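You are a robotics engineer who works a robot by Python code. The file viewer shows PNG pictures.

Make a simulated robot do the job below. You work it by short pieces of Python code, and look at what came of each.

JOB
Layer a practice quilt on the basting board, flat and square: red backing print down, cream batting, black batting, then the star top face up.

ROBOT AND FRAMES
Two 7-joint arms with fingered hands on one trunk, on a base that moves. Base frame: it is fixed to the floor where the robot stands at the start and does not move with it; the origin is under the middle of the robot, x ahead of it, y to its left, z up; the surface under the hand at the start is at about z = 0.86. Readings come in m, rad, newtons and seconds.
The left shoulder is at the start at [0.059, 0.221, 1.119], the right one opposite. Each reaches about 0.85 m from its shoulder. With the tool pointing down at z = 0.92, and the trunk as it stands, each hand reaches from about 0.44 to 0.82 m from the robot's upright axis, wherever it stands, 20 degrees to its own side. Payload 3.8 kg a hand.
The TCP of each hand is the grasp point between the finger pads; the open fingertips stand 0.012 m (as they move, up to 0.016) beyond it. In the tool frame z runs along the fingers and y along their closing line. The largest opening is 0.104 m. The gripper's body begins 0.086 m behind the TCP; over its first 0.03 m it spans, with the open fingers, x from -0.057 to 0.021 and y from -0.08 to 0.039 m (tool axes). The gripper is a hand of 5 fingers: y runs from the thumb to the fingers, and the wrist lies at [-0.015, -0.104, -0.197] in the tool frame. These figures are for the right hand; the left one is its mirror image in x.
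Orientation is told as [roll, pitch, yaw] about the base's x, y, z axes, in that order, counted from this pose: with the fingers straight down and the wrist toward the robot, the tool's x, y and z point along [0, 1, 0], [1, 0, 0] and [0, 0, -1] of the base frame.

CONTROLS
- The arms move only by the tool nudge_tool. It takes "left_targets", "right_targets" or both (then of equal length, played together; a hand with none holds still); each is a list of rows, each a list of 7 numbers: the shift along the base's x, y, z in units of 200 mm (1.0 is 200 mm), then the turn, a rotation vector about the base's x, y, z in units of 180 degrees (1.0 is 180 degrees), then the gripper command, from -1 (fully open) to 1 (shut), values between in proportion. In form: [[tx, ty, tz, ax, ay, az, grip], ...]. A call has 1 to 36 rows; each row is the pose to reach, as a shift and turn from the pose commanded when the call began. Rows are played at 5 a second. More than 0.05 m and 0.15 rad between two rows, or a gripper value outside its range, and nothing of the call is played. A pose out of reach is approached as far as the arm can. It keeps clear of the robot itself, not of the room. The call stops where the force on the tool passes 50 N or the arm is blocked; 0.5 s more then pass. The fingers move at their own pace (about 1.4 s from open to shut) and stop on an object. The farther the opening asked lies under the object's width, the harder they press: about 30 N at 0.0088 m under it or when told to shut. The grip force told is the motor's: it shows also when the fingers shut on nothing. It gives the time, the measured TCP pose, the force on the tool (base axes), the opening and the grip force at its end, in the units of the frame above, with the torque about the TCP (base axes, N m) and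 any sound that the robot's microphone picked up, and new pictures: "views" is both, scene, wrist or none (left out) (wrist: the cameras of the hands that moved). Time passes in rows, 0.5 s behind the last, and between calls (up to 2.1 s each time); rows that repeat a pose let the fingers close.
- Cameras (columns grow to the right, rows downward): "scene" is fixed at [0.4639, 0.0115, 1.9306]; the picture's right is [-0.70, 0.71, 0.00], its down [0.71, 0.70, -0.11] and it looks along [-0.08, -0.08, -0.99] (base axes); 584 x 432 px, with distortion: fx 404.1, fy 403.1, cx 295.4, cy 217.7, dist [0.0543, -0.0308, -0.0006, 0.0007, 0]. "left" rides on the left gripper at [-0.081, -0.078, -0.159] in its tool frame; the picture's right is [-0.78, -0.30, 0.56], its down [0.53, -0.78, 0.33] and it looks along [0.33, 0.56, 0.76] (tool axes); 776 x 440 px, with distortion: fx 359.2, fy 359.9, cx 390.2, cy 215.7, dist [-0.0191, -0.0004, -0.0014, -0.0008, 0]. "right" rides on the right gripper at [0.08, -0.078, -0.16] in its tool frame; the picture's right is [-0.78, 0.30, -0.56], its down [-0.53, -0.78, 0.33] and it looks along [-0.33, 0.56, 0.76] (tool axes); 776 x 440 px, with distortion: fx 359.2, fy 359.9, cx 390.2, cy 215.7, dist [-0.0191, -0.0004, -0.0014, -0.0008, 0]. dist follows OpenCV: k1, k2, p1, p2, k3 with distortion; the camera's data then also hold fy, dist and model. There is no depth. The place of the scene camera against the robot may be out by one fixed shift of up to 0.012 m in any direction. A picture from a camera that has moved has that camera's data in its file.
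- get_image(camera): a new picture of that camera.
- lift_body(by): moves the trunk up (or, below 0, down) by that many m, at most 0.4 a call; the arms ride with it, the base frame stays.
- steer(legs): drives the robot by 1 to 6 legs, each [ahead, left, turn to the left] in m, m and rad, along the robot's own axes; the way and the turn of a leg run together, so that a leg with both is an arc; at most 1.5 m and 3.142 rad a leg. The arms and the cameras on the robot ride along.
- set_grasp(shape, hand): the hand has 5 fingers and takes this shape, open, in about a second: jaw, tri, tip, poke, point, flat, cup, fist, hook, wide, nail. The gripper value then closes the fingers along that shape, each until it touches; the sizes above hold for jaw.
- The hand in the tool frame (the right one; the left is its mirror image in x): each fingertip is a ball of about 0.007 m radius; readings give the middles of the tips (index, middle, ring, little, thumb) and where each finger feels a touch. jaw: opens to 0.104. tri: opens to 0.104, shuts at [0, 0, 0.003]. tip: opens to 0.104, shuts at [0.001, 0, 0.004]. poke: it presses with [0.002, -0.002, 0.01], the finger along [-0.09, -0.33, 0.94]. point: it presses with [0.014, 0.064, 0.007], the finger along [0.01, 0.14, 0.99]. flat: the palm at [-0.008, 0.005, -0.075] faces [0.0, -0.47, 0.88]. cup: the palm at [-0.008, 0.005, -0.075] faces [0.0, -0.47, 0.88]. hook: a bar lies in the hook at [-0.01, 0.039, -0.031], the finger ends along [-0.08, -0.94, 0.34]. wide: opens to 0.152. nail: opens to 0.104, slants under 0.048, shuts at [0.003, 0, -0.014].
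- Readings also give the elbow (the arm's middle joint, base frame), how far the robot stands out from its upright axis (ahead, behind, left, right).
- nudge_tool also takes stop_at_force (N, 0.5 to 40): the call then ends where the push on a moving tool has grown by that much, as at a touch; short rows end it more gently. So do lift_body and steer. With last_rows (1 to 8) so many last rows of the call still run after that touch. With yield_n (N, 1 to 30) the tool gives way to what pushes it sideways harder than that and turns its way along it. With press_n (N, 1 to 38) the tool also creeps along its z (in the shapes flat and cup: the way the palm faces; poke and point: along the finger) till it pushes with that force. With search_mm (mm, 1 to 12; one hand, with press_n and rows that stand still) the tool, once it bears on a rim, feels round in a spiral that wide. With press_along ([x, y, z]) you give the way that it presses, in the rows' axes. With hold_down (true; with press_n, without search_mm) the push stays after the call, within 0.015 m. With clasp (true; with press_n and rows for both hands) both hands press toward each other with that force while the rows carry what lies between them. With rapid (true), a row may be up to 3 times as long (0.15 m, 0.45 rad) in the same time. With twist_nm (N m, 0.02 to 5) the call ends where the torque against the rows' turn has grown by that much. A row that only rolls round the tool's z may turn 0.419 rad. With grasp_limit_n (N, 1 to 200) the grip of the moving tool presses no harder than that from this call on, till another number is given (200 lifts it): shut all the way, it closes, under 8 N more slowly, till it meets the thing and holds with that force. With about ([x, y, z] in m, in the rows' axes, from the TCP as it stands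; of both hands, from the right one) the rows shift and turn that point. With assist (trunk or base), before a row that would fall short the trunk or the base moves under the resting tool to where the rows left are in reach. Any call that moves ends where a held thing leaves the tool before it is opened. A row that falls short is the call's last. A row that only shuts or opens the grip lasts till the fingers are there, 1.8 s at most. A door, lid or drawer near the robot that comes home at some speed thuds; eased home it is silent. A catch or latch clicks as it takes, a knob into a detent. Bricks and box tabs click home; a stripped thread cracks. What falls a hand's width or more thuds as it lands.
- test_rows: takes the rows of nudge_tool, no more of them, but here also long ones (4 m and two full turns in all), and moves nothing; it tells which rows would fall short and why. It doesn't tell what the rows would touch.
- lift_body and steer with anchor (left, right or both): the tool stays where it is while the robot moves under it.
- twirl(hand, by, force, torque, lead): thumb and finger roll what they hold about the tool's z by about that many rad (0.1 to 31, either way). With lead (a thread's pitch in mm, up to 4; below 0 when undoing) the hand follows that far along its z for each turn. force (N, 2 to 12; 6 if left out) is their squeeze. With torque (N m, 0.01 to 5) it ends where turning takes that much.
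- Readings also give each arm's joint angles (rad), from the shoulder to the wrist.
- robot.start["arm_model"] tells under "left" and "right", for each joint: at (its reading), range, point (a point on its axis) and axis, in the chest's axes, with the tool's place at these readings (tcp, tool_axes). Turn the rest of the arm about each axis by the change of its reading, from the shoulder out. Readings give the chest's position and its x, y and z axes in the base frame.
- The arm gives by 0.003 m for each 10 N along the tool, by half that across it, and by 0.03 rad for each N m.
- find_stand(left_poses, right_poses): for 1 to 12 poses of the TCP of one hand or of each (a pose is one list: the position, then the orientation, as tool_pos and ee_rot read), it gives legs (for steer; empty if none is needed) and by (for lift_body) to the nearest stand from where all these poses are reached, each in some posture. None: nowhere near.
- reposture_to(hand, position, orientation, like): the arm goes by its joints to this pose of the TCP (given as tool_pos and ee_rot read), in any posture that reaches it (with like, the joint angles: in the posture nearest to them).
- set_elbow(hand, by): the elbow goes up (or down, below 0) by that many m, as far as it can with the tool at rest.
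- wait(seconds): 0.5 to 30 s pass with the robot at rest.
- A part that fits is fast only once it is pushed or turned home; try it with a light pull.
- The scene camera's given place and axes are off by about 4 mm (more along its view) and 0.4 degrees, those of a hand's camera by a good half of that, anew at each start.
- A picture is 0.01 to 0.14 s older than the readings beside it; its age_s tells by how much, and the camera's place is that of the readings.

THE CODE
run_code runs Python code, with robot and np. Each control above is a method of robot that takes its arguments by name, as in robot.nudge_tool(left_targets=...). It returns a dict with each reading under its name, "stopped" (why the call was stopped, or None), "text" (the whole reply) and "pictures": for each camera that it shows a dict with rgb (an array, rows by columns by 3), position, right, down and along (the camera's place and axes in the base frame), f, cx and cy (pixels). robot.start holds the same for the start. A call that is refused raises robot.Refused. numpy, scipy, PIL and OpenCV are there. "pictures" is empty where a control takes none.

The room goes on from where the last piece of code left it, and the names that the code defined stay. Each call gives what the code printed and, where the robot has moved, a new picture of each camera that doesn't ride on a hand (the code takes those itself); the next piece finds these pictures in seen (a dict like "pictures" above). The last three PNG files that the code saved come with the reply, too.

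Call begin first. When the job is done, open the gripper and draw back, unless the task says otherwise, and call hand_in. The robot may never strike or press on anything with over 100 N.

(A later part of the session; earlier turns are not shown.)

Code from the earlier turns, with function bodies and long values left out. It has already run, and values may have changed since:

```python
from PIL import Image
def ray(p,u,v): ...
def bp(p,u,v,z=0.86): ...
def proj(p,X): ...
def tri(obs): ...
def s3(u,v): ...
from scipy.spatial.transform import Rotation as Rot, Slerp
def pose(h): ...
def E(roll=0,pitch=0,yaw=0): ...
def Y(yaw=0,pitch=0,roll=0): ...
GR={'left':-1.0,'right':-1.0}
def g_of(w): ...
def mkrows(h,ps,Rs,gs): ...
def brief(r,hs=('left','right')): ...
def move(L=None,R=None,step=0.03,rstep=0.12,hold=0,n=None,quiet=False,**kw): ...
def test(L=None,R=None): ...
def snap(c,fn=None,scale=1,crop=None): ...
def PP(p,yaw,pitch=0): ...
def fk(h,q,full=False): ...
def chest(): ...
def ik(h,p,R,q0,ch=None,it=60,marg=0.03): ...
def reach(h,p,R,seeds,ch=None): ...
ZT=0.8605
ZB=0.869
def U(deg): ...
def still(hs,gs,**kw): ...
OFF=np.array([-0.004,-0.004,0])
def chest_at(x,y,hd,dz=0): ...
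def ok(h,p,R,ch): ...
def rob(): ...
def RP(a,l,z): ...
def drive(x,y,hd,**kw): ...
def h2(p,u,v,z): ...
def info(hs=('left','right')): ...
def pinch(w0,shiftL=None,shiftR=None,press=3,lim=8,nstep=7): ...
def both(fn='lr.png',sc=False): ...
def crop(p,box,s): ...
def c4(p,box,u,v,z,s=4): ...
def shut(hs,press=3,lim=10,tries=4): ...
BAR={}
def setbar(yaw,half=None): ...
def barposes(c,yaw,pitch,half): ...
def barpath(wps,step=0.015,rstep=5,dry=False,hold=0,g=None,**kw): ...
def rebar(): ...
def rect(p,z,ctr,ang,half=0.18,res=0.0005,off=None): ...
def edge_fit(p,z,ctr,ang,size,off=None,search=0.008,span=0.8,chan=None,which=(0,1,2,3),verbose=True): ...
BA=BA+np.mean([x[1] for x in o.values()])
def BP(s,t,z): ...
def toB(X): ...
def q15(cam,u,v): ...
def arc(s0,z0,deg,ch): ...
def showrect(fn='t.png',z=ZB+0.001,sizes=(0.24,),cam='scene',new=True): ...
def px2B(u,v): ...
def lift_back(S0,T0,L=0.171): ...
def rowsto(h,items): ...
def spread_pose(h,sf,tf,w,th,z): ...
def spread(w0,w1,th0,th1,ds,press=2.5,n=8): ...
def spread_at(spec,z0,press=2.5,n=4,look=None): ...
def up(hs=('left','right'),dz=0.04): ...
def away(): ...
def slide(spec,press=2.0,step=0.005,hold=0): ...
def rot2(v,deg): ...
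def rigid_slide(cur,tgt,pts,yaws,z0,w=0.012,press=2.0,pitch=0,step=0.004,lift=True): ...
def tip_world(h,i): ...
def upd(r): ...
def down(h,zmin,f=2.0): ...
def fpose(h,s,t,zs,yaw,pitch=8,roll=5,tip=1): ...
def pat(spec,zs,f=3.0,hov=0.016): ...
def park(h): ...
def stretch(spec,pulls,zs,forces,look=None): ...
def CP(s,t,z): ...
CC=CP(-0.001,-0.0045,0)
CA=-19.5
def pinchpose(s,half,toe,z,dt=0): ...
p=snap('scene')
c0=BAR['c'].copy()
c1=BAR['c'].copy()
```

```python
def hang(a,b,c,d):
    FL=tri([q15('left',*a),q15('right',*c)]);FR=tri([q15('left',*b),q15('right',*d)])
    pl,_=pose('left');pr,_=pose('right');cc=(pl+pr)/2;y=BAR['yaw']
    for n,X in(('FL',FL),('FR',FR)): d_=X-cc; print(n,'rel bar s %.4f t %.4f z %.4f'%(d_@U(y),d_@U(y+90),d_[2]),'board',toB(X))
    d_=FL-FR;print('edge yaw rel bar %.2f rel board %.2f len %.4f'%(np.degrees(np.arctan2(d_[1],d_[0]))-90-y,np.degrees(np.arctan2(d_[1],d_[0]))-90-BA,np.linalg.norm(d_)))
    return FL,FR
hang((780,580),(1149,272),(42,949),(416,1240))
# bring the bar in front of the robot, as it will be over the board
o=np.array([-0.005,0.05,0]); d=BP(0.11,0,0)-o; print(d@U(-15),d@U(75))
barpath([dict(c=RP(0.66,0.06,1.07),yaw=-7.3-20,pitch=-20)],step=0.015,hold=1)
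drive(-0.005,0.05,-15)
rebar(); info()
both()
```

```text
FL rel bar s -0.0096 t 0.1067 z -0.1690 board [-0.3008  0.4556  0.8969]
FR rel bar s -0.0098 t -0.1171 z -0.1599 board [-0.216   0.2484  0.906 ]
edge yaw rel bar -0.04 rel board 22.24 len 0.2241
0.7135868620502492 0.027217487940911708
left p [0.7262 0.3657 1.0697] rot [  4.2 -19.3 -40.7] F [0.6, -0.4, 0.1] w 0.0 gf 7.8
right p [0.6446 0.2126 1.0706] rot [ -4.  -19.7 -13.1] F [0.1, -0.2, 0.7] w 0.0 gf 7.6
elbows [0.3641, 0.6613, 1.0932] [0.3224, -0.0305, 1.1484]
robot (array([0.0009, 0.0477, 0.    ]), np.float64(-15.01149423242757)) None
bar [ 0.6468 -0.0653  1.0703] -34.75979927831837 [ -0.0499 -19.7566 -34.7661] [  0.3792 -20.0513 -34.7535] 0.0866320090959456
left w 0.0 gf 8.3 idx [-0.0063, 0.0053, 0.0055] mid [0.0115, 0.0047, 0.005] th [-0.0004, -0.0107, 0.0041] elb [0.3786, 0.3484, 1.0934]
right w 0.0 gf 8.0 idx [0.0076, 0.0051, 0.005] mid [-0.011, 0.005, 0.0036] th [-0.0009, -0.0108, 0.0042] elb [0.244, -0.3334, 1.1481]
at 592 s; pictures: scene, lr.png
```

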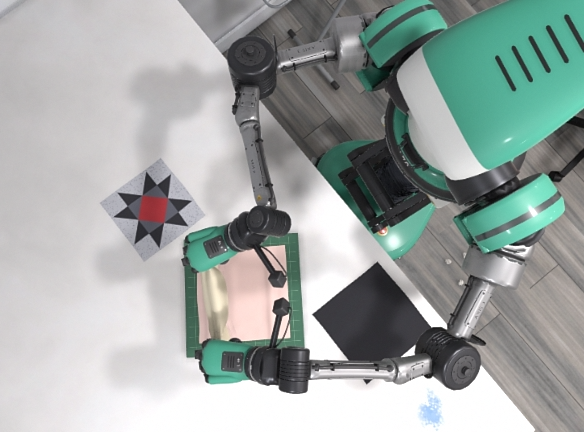

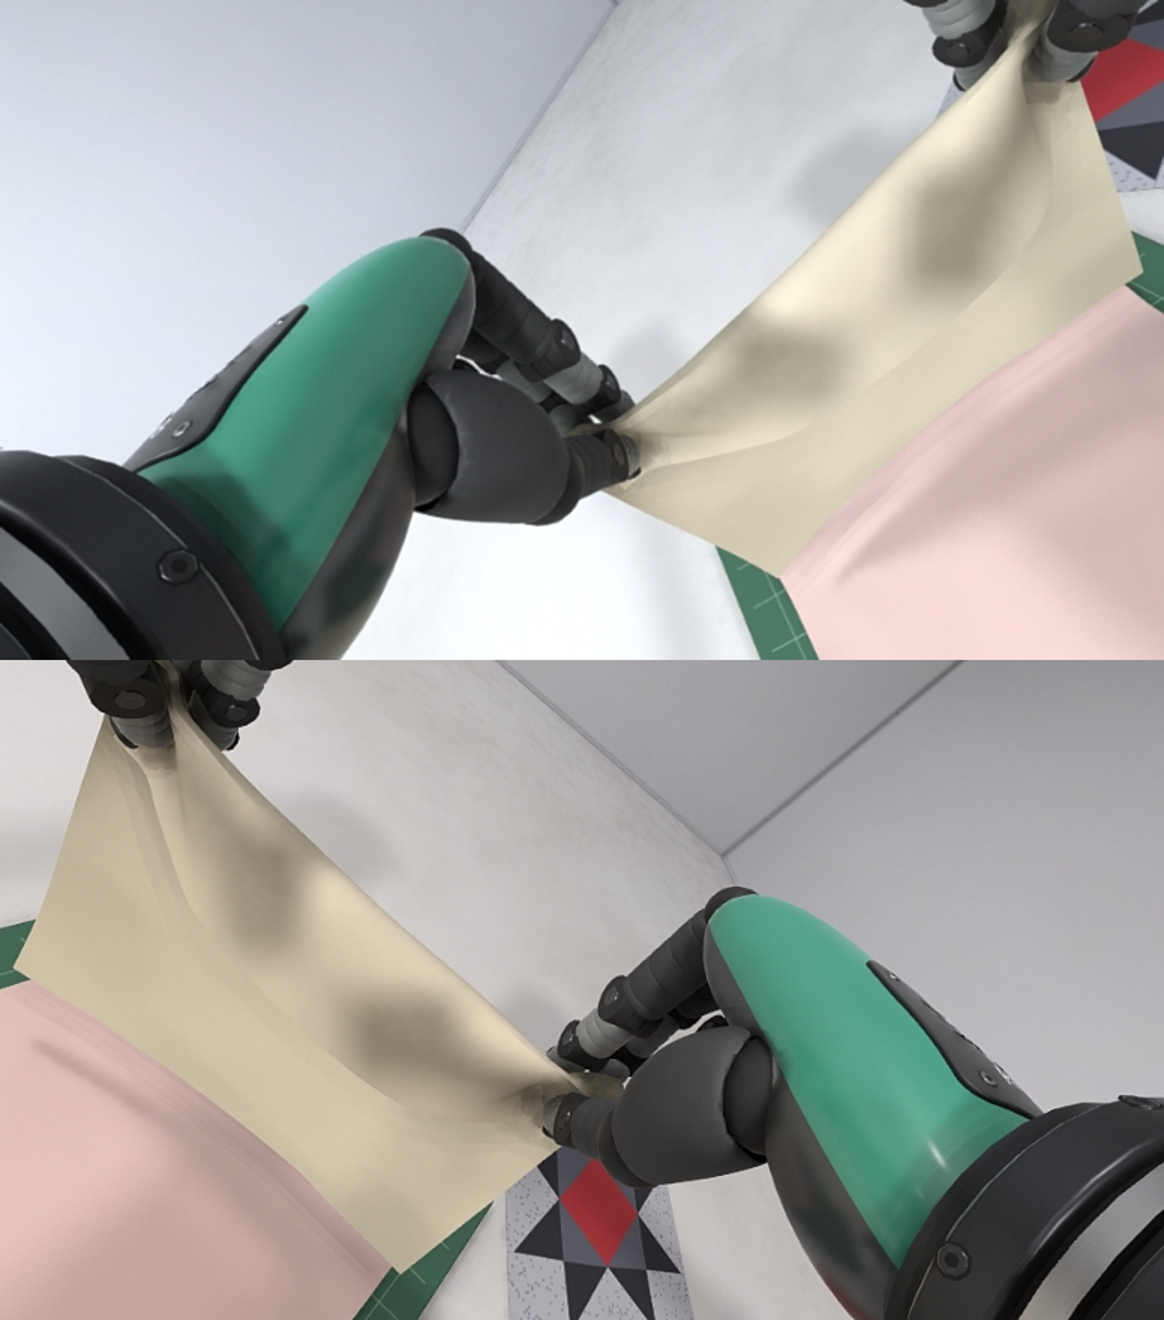

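```python
LAY=dict(S0=0.118,T0=0.0,L=0.165,dL=0.007,Z0=ZB+0.003,half=0.0872,yaw=0.0)
def layposes(th,k,pitch,dz=0,ds=0):
    """th: degrees from vertical, k: chord/L"""
    y=BA+LAY['yaw']; out=[]
    Rb=Y(y)*Y(0,pitch)
    v=-np.sin(np.radians(th))*U(y)+np.array([0,0,np.cos(np.radians(th))])
    # in-plane rotation of the bar
    nrm=np.cross(U(y+90),v); Rs=Rot.from_rotvec(nrm*np.arctan2(LAY['dL'],2*LAY['half']))
    c=BP(LAY['S0']+ds,LAY['T0'],LAY['Z0']+dz)+v*LAY['L']*k
    d=Rs.apply(U(y+90))*LAY['half']
    return (c+d,Rs*Rb*BAR['Rl']),(c-d,Rs*Rb*BAR['Rr'])
LST=dict(th=0,k=1,pitch=-20,dz=0.03,ds=0)
def laygo(**w):
    LST.update(w); P=layposes(**LST); move(L=P[0],R=P[1],step=0.01,rstep=0.06,hold=2)
def laypath(wps,step=0.006,dry=False,hold=1):
    cur=dict(LST);seq=[]
    for w in wps:
        nx=dict(cur);nx.update(w)
        n=max(1,int(np.ceil(np.linalg.norm(layposes(**nx)[0][0]-layposes(**cur)[0][0])/step)),int(np.ceil(abs(nx['pitch']-cur['pitch'])/4)))
        for i in range(1,n+1): seq.append({k:cur[k]+(nx[k]-cur[k])*i/n for k in cur})
        cur=nx
    seq+=[seq[-1]]*hold; assert len(seq)<=36,len(seq)
    P=[layposes(**s) for s in seq]
    a_={h+'_targets':mkrows(h,[p[i][0] for p in P],[p[i][1] for p in P],[GR[h]]*len(P)) for i,h in enumerate(('left','right'))}
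    if dry: print(robot.test_rows(**a_)['text'].split('\nleft fingertips')[0]); return
    r=upd(robot.nudge_tool(**a_)); brief(r); LST.update(cur); print(LST,[toB(pose(h)[0]) for h in('left','right')])
P=layposes(**LST); print(toB(P[0][0]),toB(P[1][0]))
laygo(); BAR['yaw']=BA
robot.wait(seconds=1.0)
both()
```

```text
[0.118  0.0871 1.0705] [ 0.118  -0.0871  1.0635]
left p [ 0.7558 -0.0469  1.0707] rot [  6.6 -18.9 -56.1] F [-0.6, 0.4, 0.1] w 0.0 gf 8.4
right p [ 0.6385 -0.1782  1.0626] rot [ -1.7 -20.1 -28.6] F [-0.1, -0.2, -1.2] w 0.0 gf 8.3
at 598 s; pictures: scene, lr.png
```

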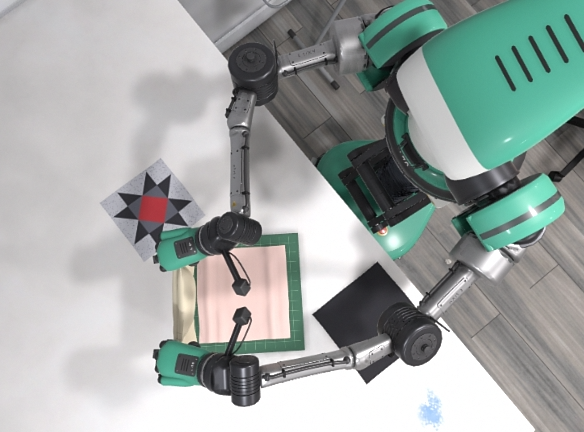

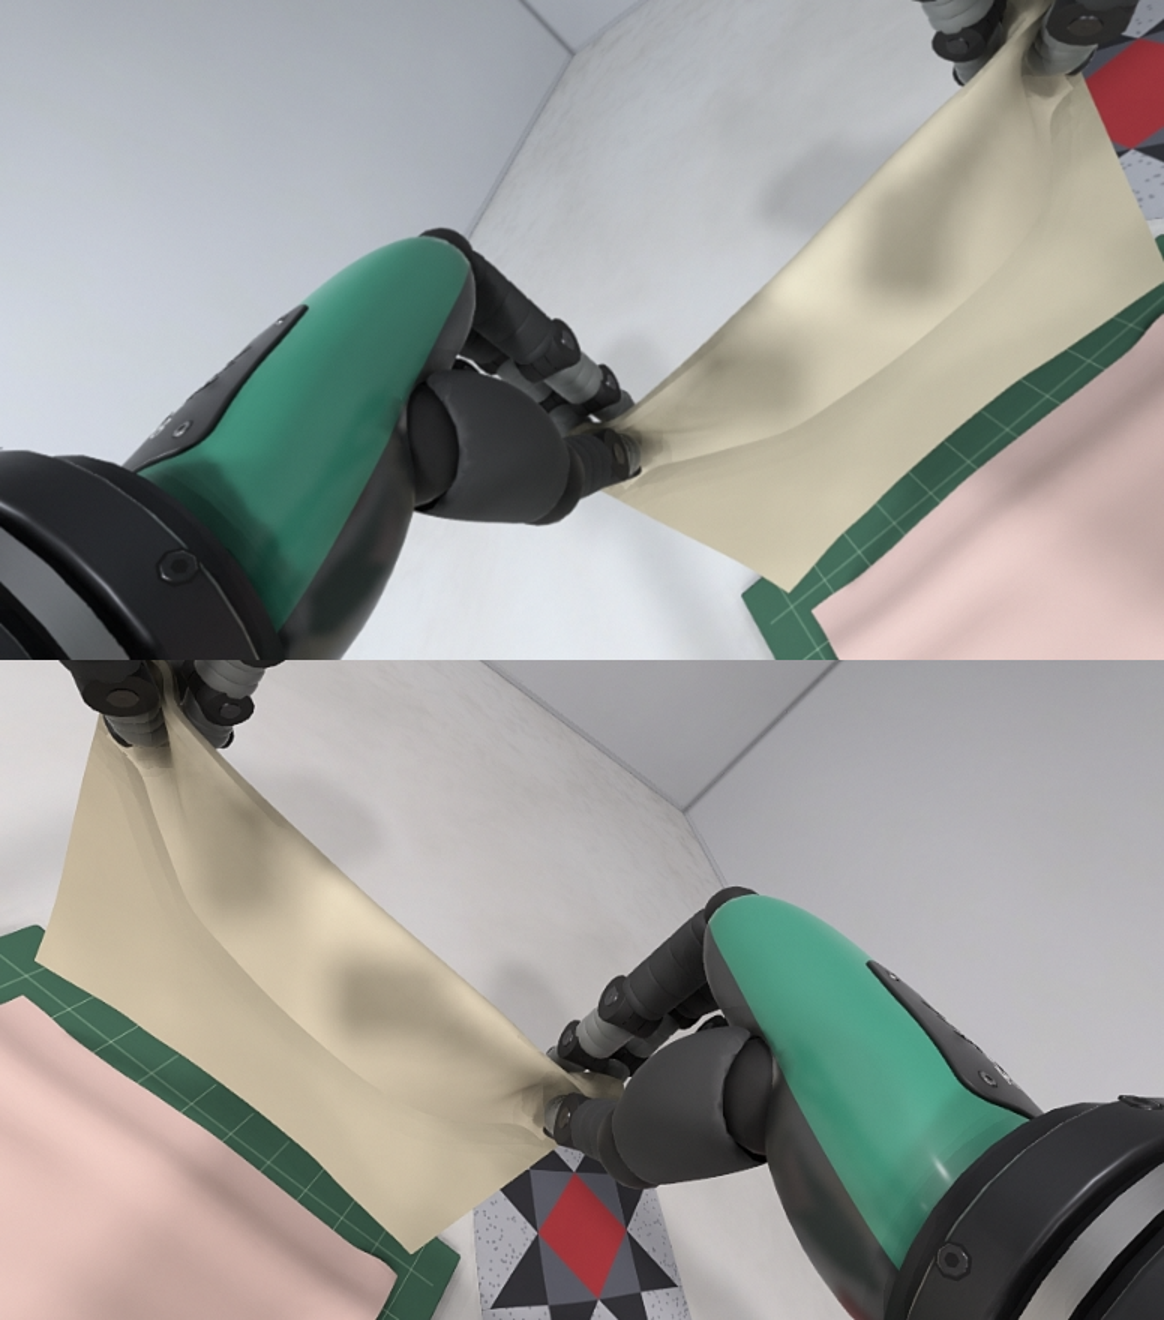

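```python
hang((791,592),(1171,277),(34,961),(411,1254))
print('red FL',toB(tri([q15('left',811,609),q15('right',23,996)])),toB(bp(*q15('left',811,609),ZB+0.002)),toB(bp(*q15('right',23,996),ZB+0.002)),'red FR',toB(bp(*q15('right',397,1277),ZB+0.002)))
print('board FL',toB(tri([q15('left',743,595),q15('right',39,925)])))
ims=[]
for i in range(4):
    ims.append(snap('left')['rgb'][330:440,470:600]); robot.wait(seconds=0.6)
Image.fromarray(np.concatenate(ims,1)).resize((1560,330),Image.BICUBIC).save('t.png')
```

```text
FL rel bar s -0.0125 t 0.1046 z -0.1436 board [0.1046 0.1053 0.923 ]
FR rel bar s -0.0130 t -0.1024 z -0.1433 board [ 0.1042 -0.1016  0.9233]
edge yaw rel bar -0.13 rel board -0.13 len 0.2070
red FL [0.1122 0.1147 0.8786] [0.1115 0.1169 0.871 ] [0.1199 0.1186 0.871 ] red FR [ 0.1204 -0.1163  0.871 ]
board FL [0.143  0.1458 0.8781]
at 601 s; pictures: scene, t.png
```

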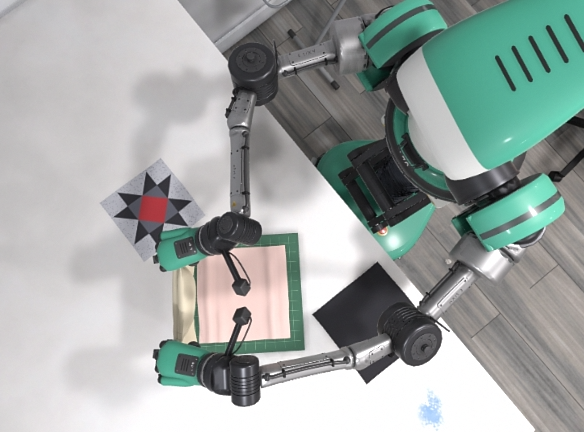

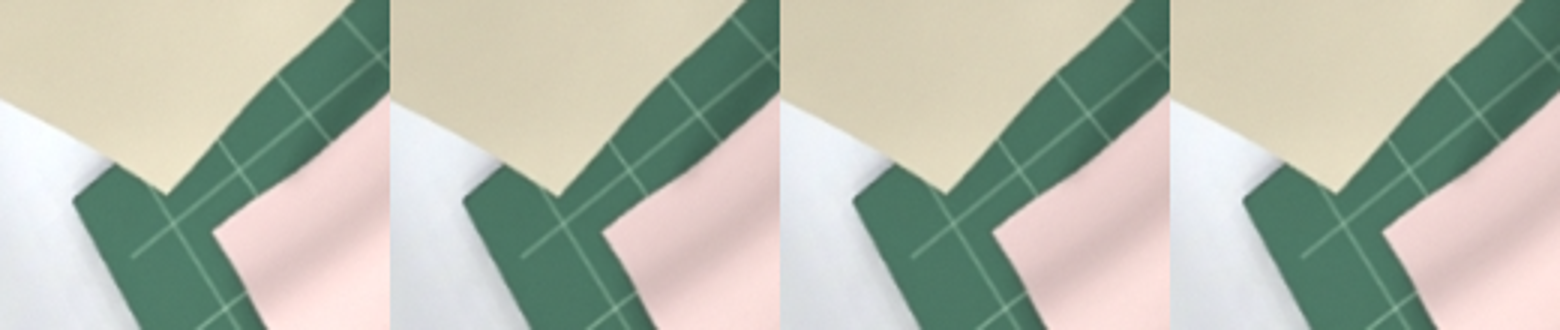

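```python
LST['dz']=LST['dz']+LAY['L']-0.152; LAY.update(L=0.152,S0=0.118,T0=-0.002)
laypath([dict(dz=0.008),dict(dz=0,th=1,k=0.995),dict(th=6,k=0.98)],step=0.004)
both()
```

```text
left p [ 0.7432 -0.0385  1.0221] rot [  6.6 -18.9 -56.1] F [-0.2, 0.1, 0.4] w 0.0 gf 8.3
right p [ 0.6272 -0.1693  1.0179] rot [ -2.3 -19.9 -28.4] F [-0.4, -0.2, 0.6] w 0.0 gf 8.1
{'th': 6, 'k': 0.98, 'pitch': -20, 'dz': 0, 'ds': 0} [array([0.1021, 0.0867, 1.0221]), array([ 0.1028, -0.0881,  1.0179])]
at 605 s; pictures: scene, lr.png
```

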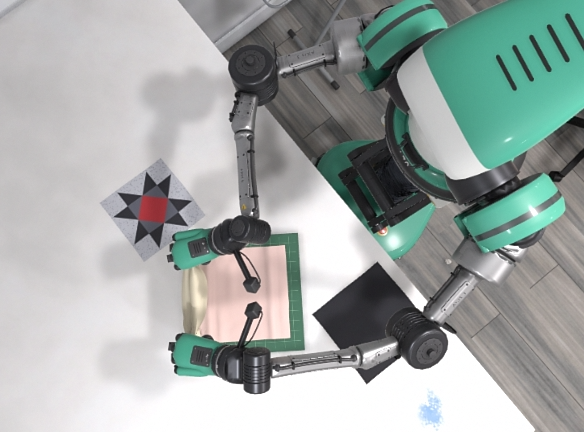

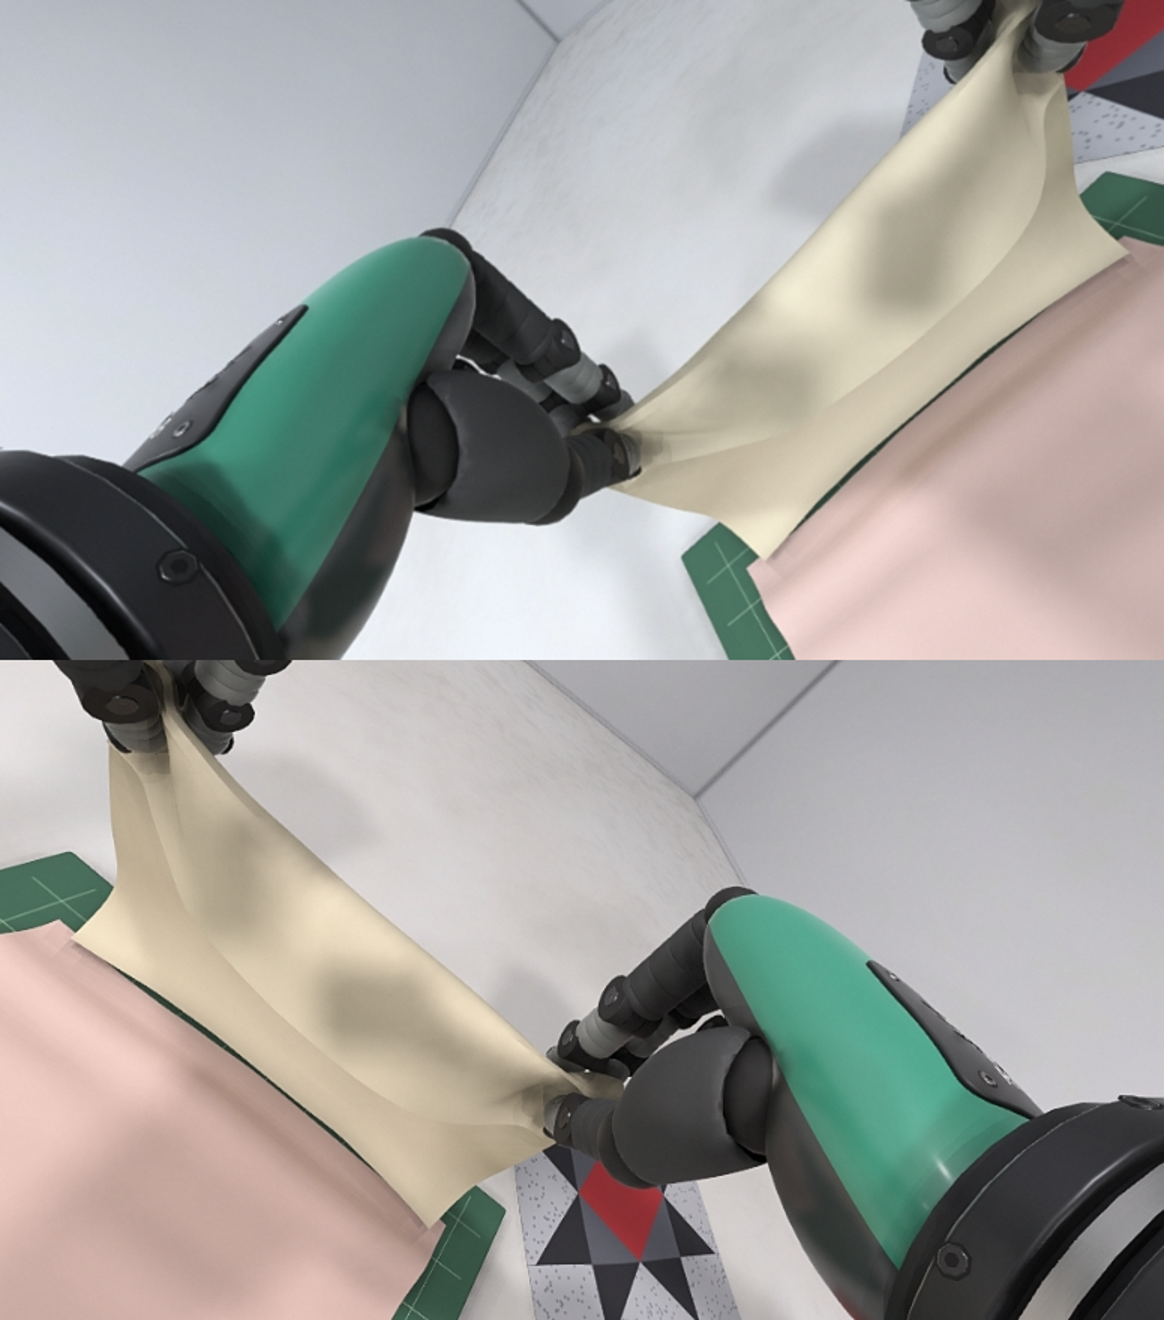

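```python
for n,c,u,v in [('cFL','left',764,560),('cFR','left',1128,253),('rFL','left',747,569),('rFR','left',1126,236),('cFL','right',73,939),('cFR','right',429,1229),('rFL','right',61,921),('rFR','right',445,1222),('cmid','left',920,410),('cmid','right',250,1062)]:
    print(n,c,toB(bp(*q15(c,u,v),ZB+0.002)))
LAY.update(S0=0.111,L=0.158); LST.update(th=3.3,k=0.94)
print(toB(layposes(**LST)[0][0]))
laypath([dict(th=6,k=0.985),dict(th=15,k=0.985)],step=0.003)
both()
```

```text
cFL left [0.1091 0.1069 0.871 ]
cFR left [ 0.1076 -0.1097  0.871 ]
rFL left [0.1113 0.1175 0.871 ]
rFR left [ 0.114  -0.1167  0.871 ]
cFL right [0.1151 0.1061 0.871 ]
cFR right [ 0.112 -0.11   0.871]
rFL right [0.1182 0.1163 0.871 ]
rFR right [ 0.1205 -0.1157  0.871 ]
cmid left [ 0.1161 -0.0018  0.871 ]
cmid right [0.1228 0.0132 0.871 ]
[0.1022 0.0851 1.0238]
left p [ 0.7176 -0.0199  1.0266] rot [  7.  -18.9 -55.8] F [0.9, -0.2, -0.2] w 0.0 gf 8.0
right p [ 0.603  -0.1483  1.0191] rot [ -1.6 -19.6 -28.6] F [0.5, 0.3, -0.8] w 0.0 gf 8.3
{'th': 15, 'k': 0.985, 'pitch': -20, 'dz': 0, 'ds': 0} [array([0.0706, 0.0835, 1.0266]), array([ 0.0707, -0.0886,  1.0191])]
at 608 s; pictures: scene, lr.png
```

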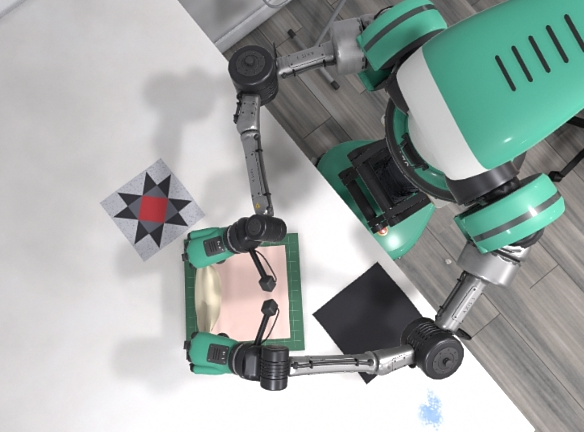

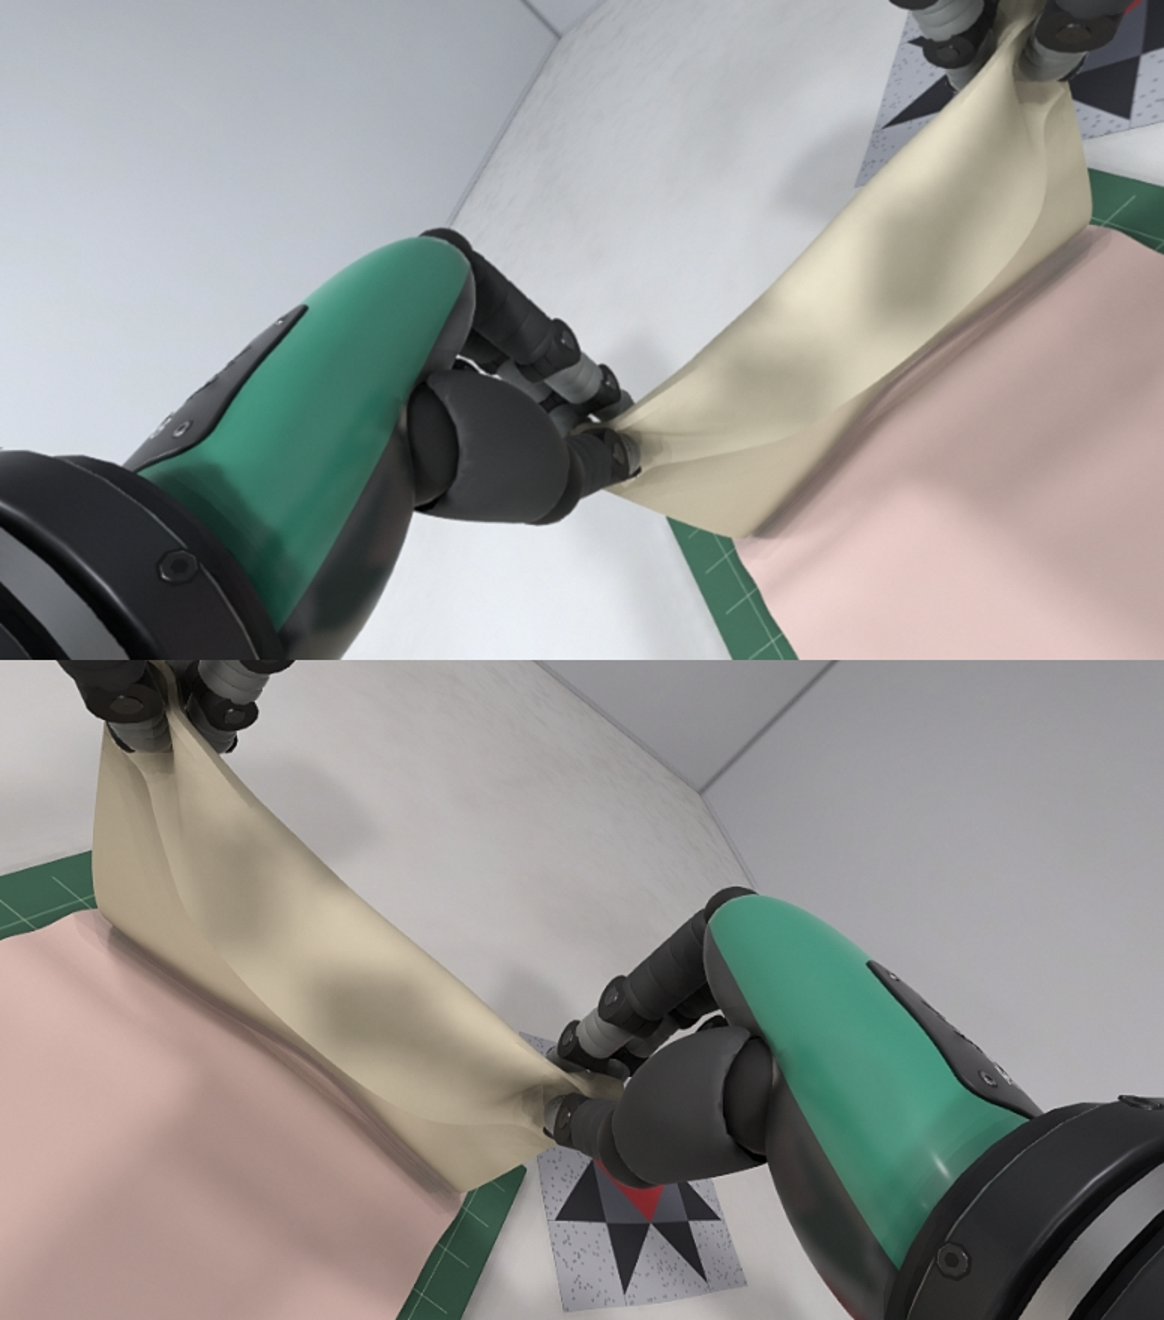

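```python
laypath([dict(th=30,k=0.97),dict(th=48,k=0.955)],step=0.005)
showrect('t.png',z=ZB+0.004,sizes=(0.22,0.24))
both()
```

```text
left p [0.6624 0.0325 0.9742] rot [  6.1 -19.  -54.4] F [0.4, -0.2, -0.1] w 0.0 gf 8.1
right p [ 0.551  -0.1031  0.9697] rot [ -2.8 -19.9 -26.4] F [0.8, 0.5, -0.4] w 0.0 gf 7.6
{'th': 48, 'k': 0.955, 'pitch': -20, 'dz': 0, 'ds': 0} [array([-0.0054,  0.0858,  0.9742]), array([ 0.0018, -0.0895,  0.9697])]
at 612 s; pictures: scene, t.png, lr.png
```

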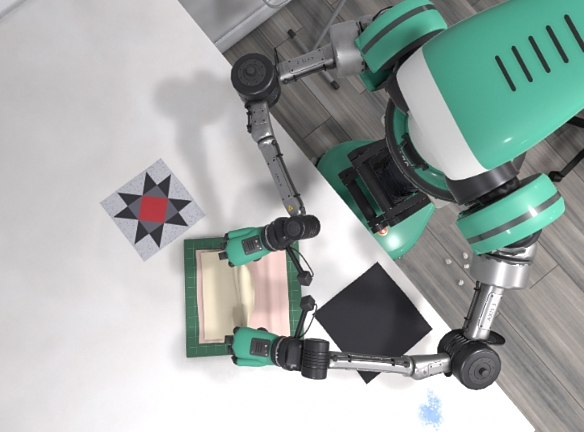

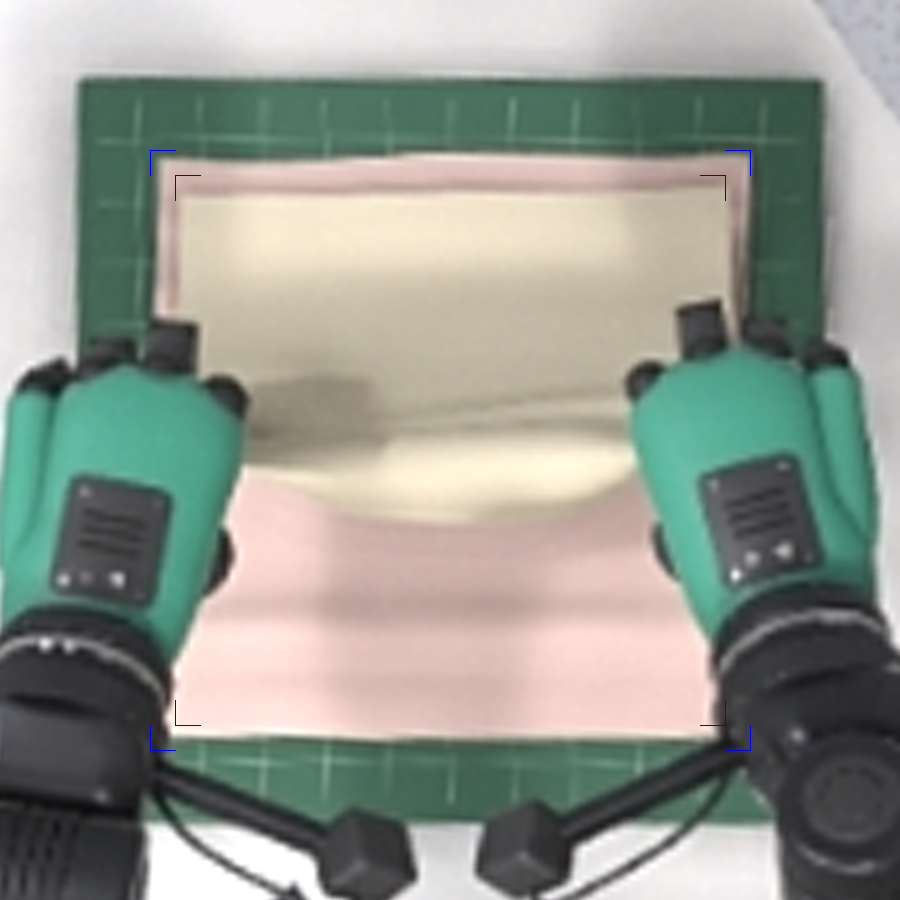

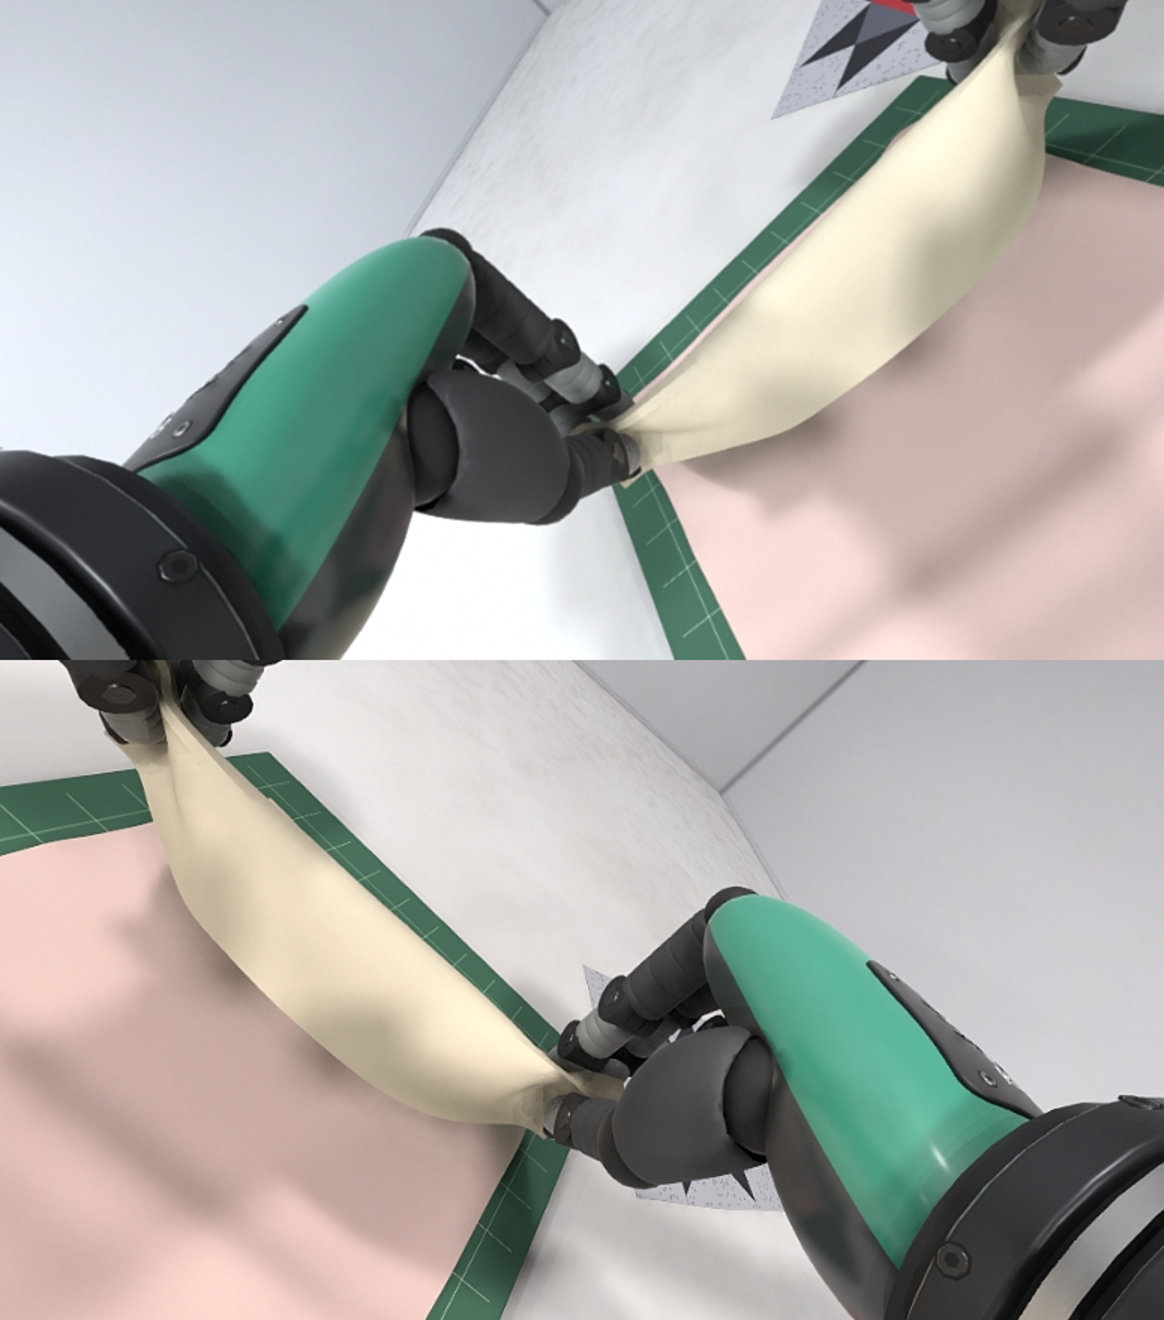

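```python
laypath([dict(th=35,k=0.93),dict(th=15,k=0.955),dict(th=4,k=0.99),dict(th=2,k=1.0,dz=0.015)],step=0.007,hold=0)
laypath([dict(th=0,k=1.0,dz=0.015,ds=0.009)],step=0.002,hold=6)
robot.wait(seconds=1.5)
both('lr0.png')
laypath([dict(dz=0.003),dict(dz=0,ds=0.003,th=1,k=0.992),dict(ds=0.002,th=8,k=0.985),dict(th=15,k=0.968)],step=0.003)
both()
```

```text
left p [ 0.7437 -0.0412  1.0487] rot [  6.7 -19.1 -55.9] F [0.0, 0.0, -0.1] w 0.0 gf 7.9
right p [ 0.6299 -0.1731  1.0418] rot [ -1.9 -20.1 -28.4] F [-1.0, -0.3, -1.3] w 0.0 gf 8.0
{'th': 2, 'k': 1.0, 'pitch': -20, 'dz': 0.015, 'ds': 0} [array([0.1043, 0.085 , 1.0487]), array([ 0.1073, -0.0892,  1.0418])]
left p [ 0.7561 -0.0542  1.0478] rot [  6.7 -19.2 -56.4] F [0.1, -0.2, -0.5] w 0.0 gf 7.9
right p [ 0.6398 -0.1815  1.0403] rot [ -2.  -19.9 -28.9] F [0.9, -0.1, -0.7] w 0.0 gf 7.5
{'th': 0, 'k': 1.0, 'pitch': -20, 'dz': 0.015, 'ds': 0.009} [array([0.1222, 0.0836, 1.0478]), array([ 0.1203, -0.0888,  1.0403])]
left p [ 0.7202 -0.019   1.0239] rot [  6.5 -18.8 -55.3] F [-0.3, 0.7, 0.5] w 0.0 gf 8.3
right p [ 0.6027 -0.1502  1.0178] rot [ -1.9 -19.9 -28. ] F [1.2, 1.2, 0.1] w 0.0 gf 8.5
{'th': 15, 'k': 0.968, 'pitch': -20, 'dz': 0, 'ds': 0.002} [array([0.072 , 0.0859, 1.0239]), array([ 0.0718, -0.0902,  1.0178])]
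at 626 s; pictures: scene, lr0.png, lr.png
```

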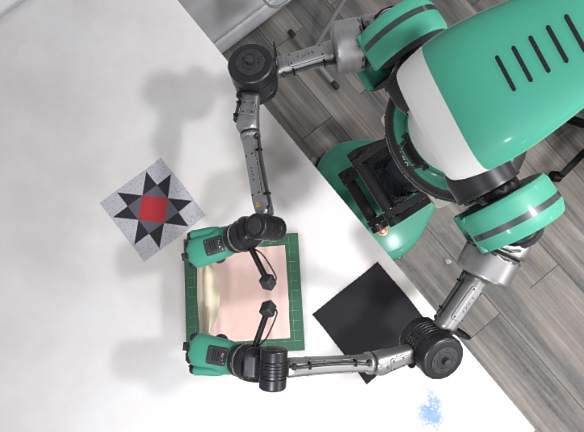

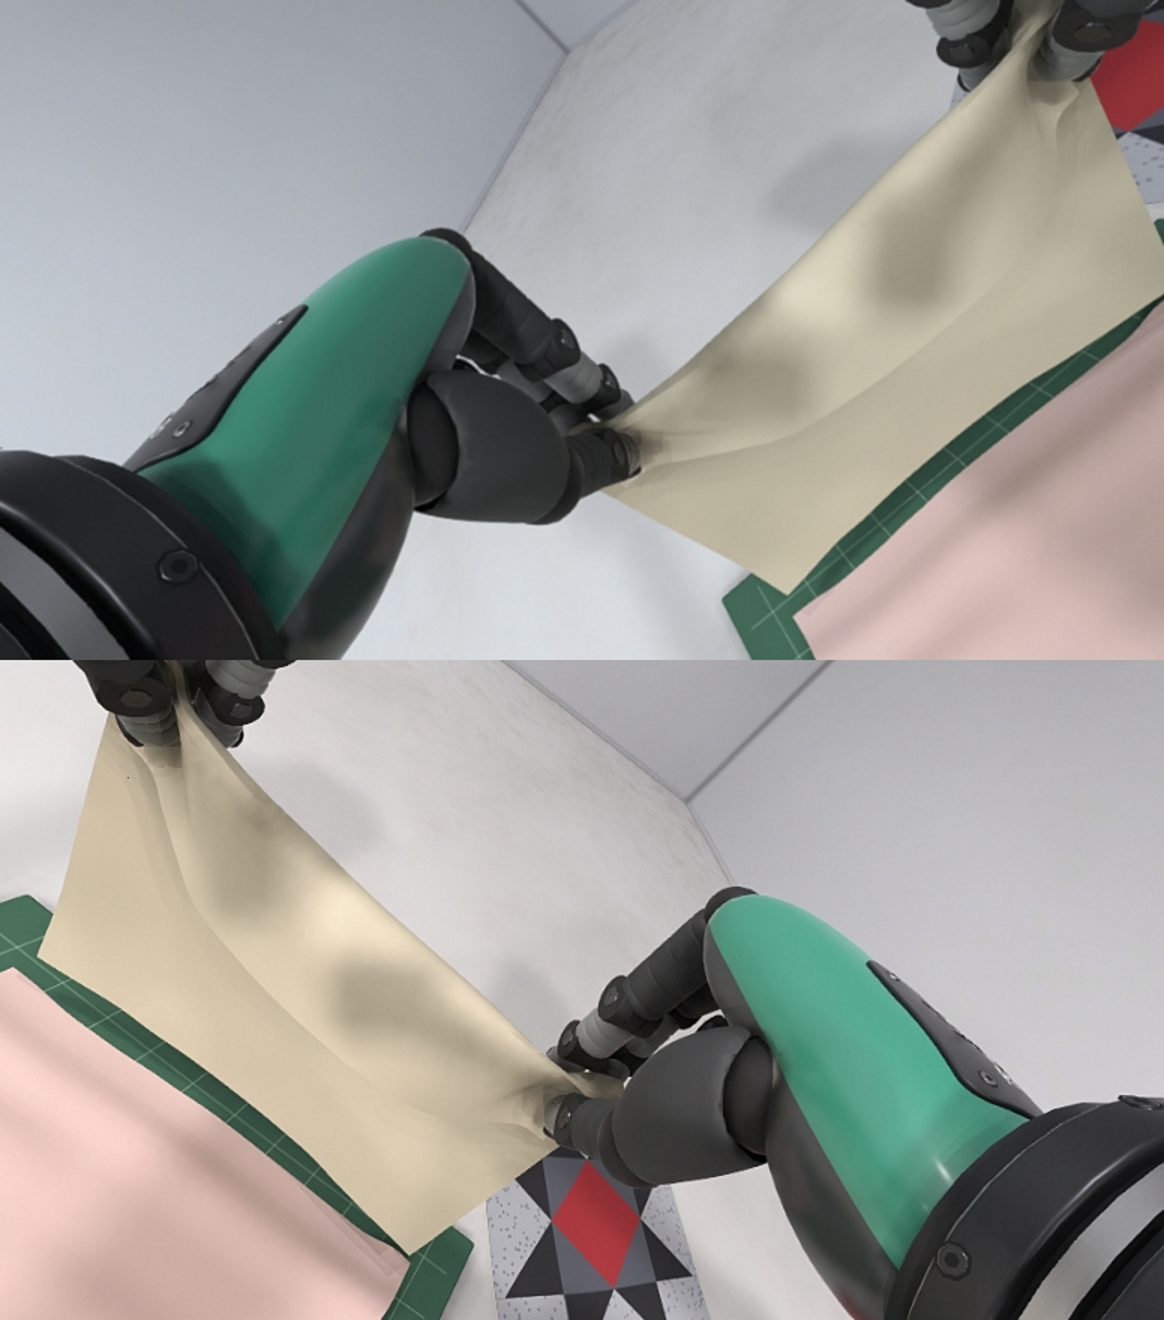

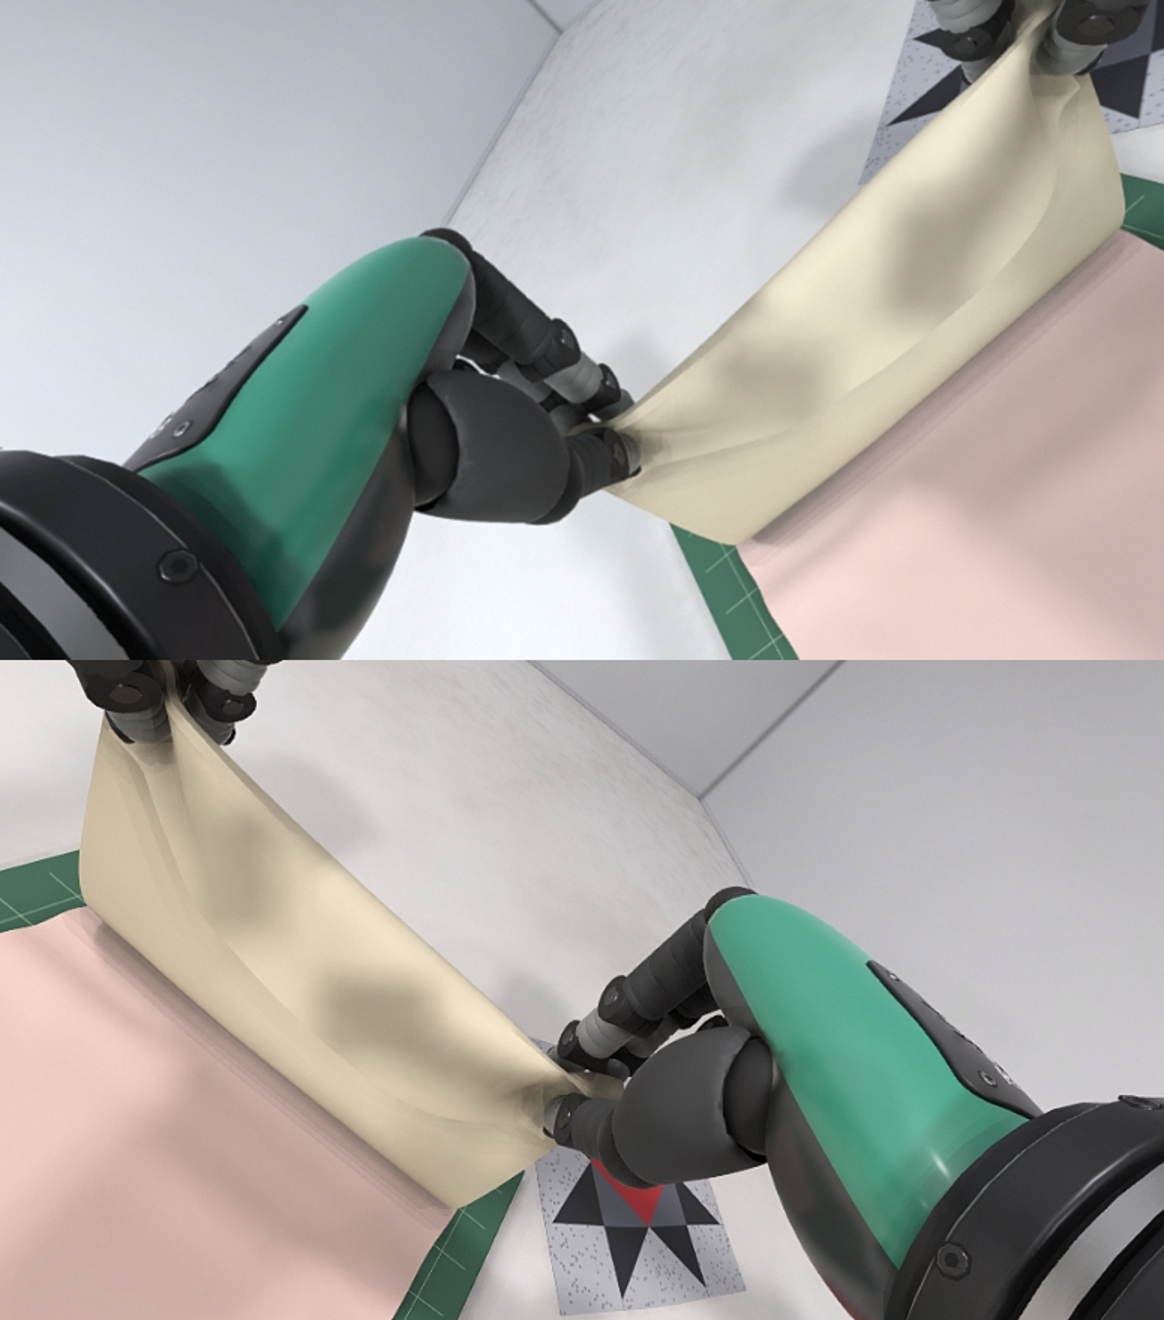

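```python
laypath([dict(th=30,k=0.935),dict(th=46,k=0.91)],step=0.005)
showrect('t.png',z=ZB+0.004,sizes=(0.22,0.24))
```

```text
left p [0.6719 0.0238 0.9749] rot [  6.2 -19.1 -54.5] F [-0.5, 0.5, -0.4] w 0.0 gf 7.8
right p [ 0.5598 -0.11    0.9691] rot [ -2.4 -19.9 -26.9] F [0.4, 0.3, 0.2] w 0.0 gf 7.8
{'th': 46, 'k': 0.91, 'pitch': -20, 'dz': 0, 'ds': 0.002} [array([0.0074, 0.0856, 0.9749]), array([ 0.013 , -0.0888,  0.9691])]
at 630 s; pictures: scene, t.png
```

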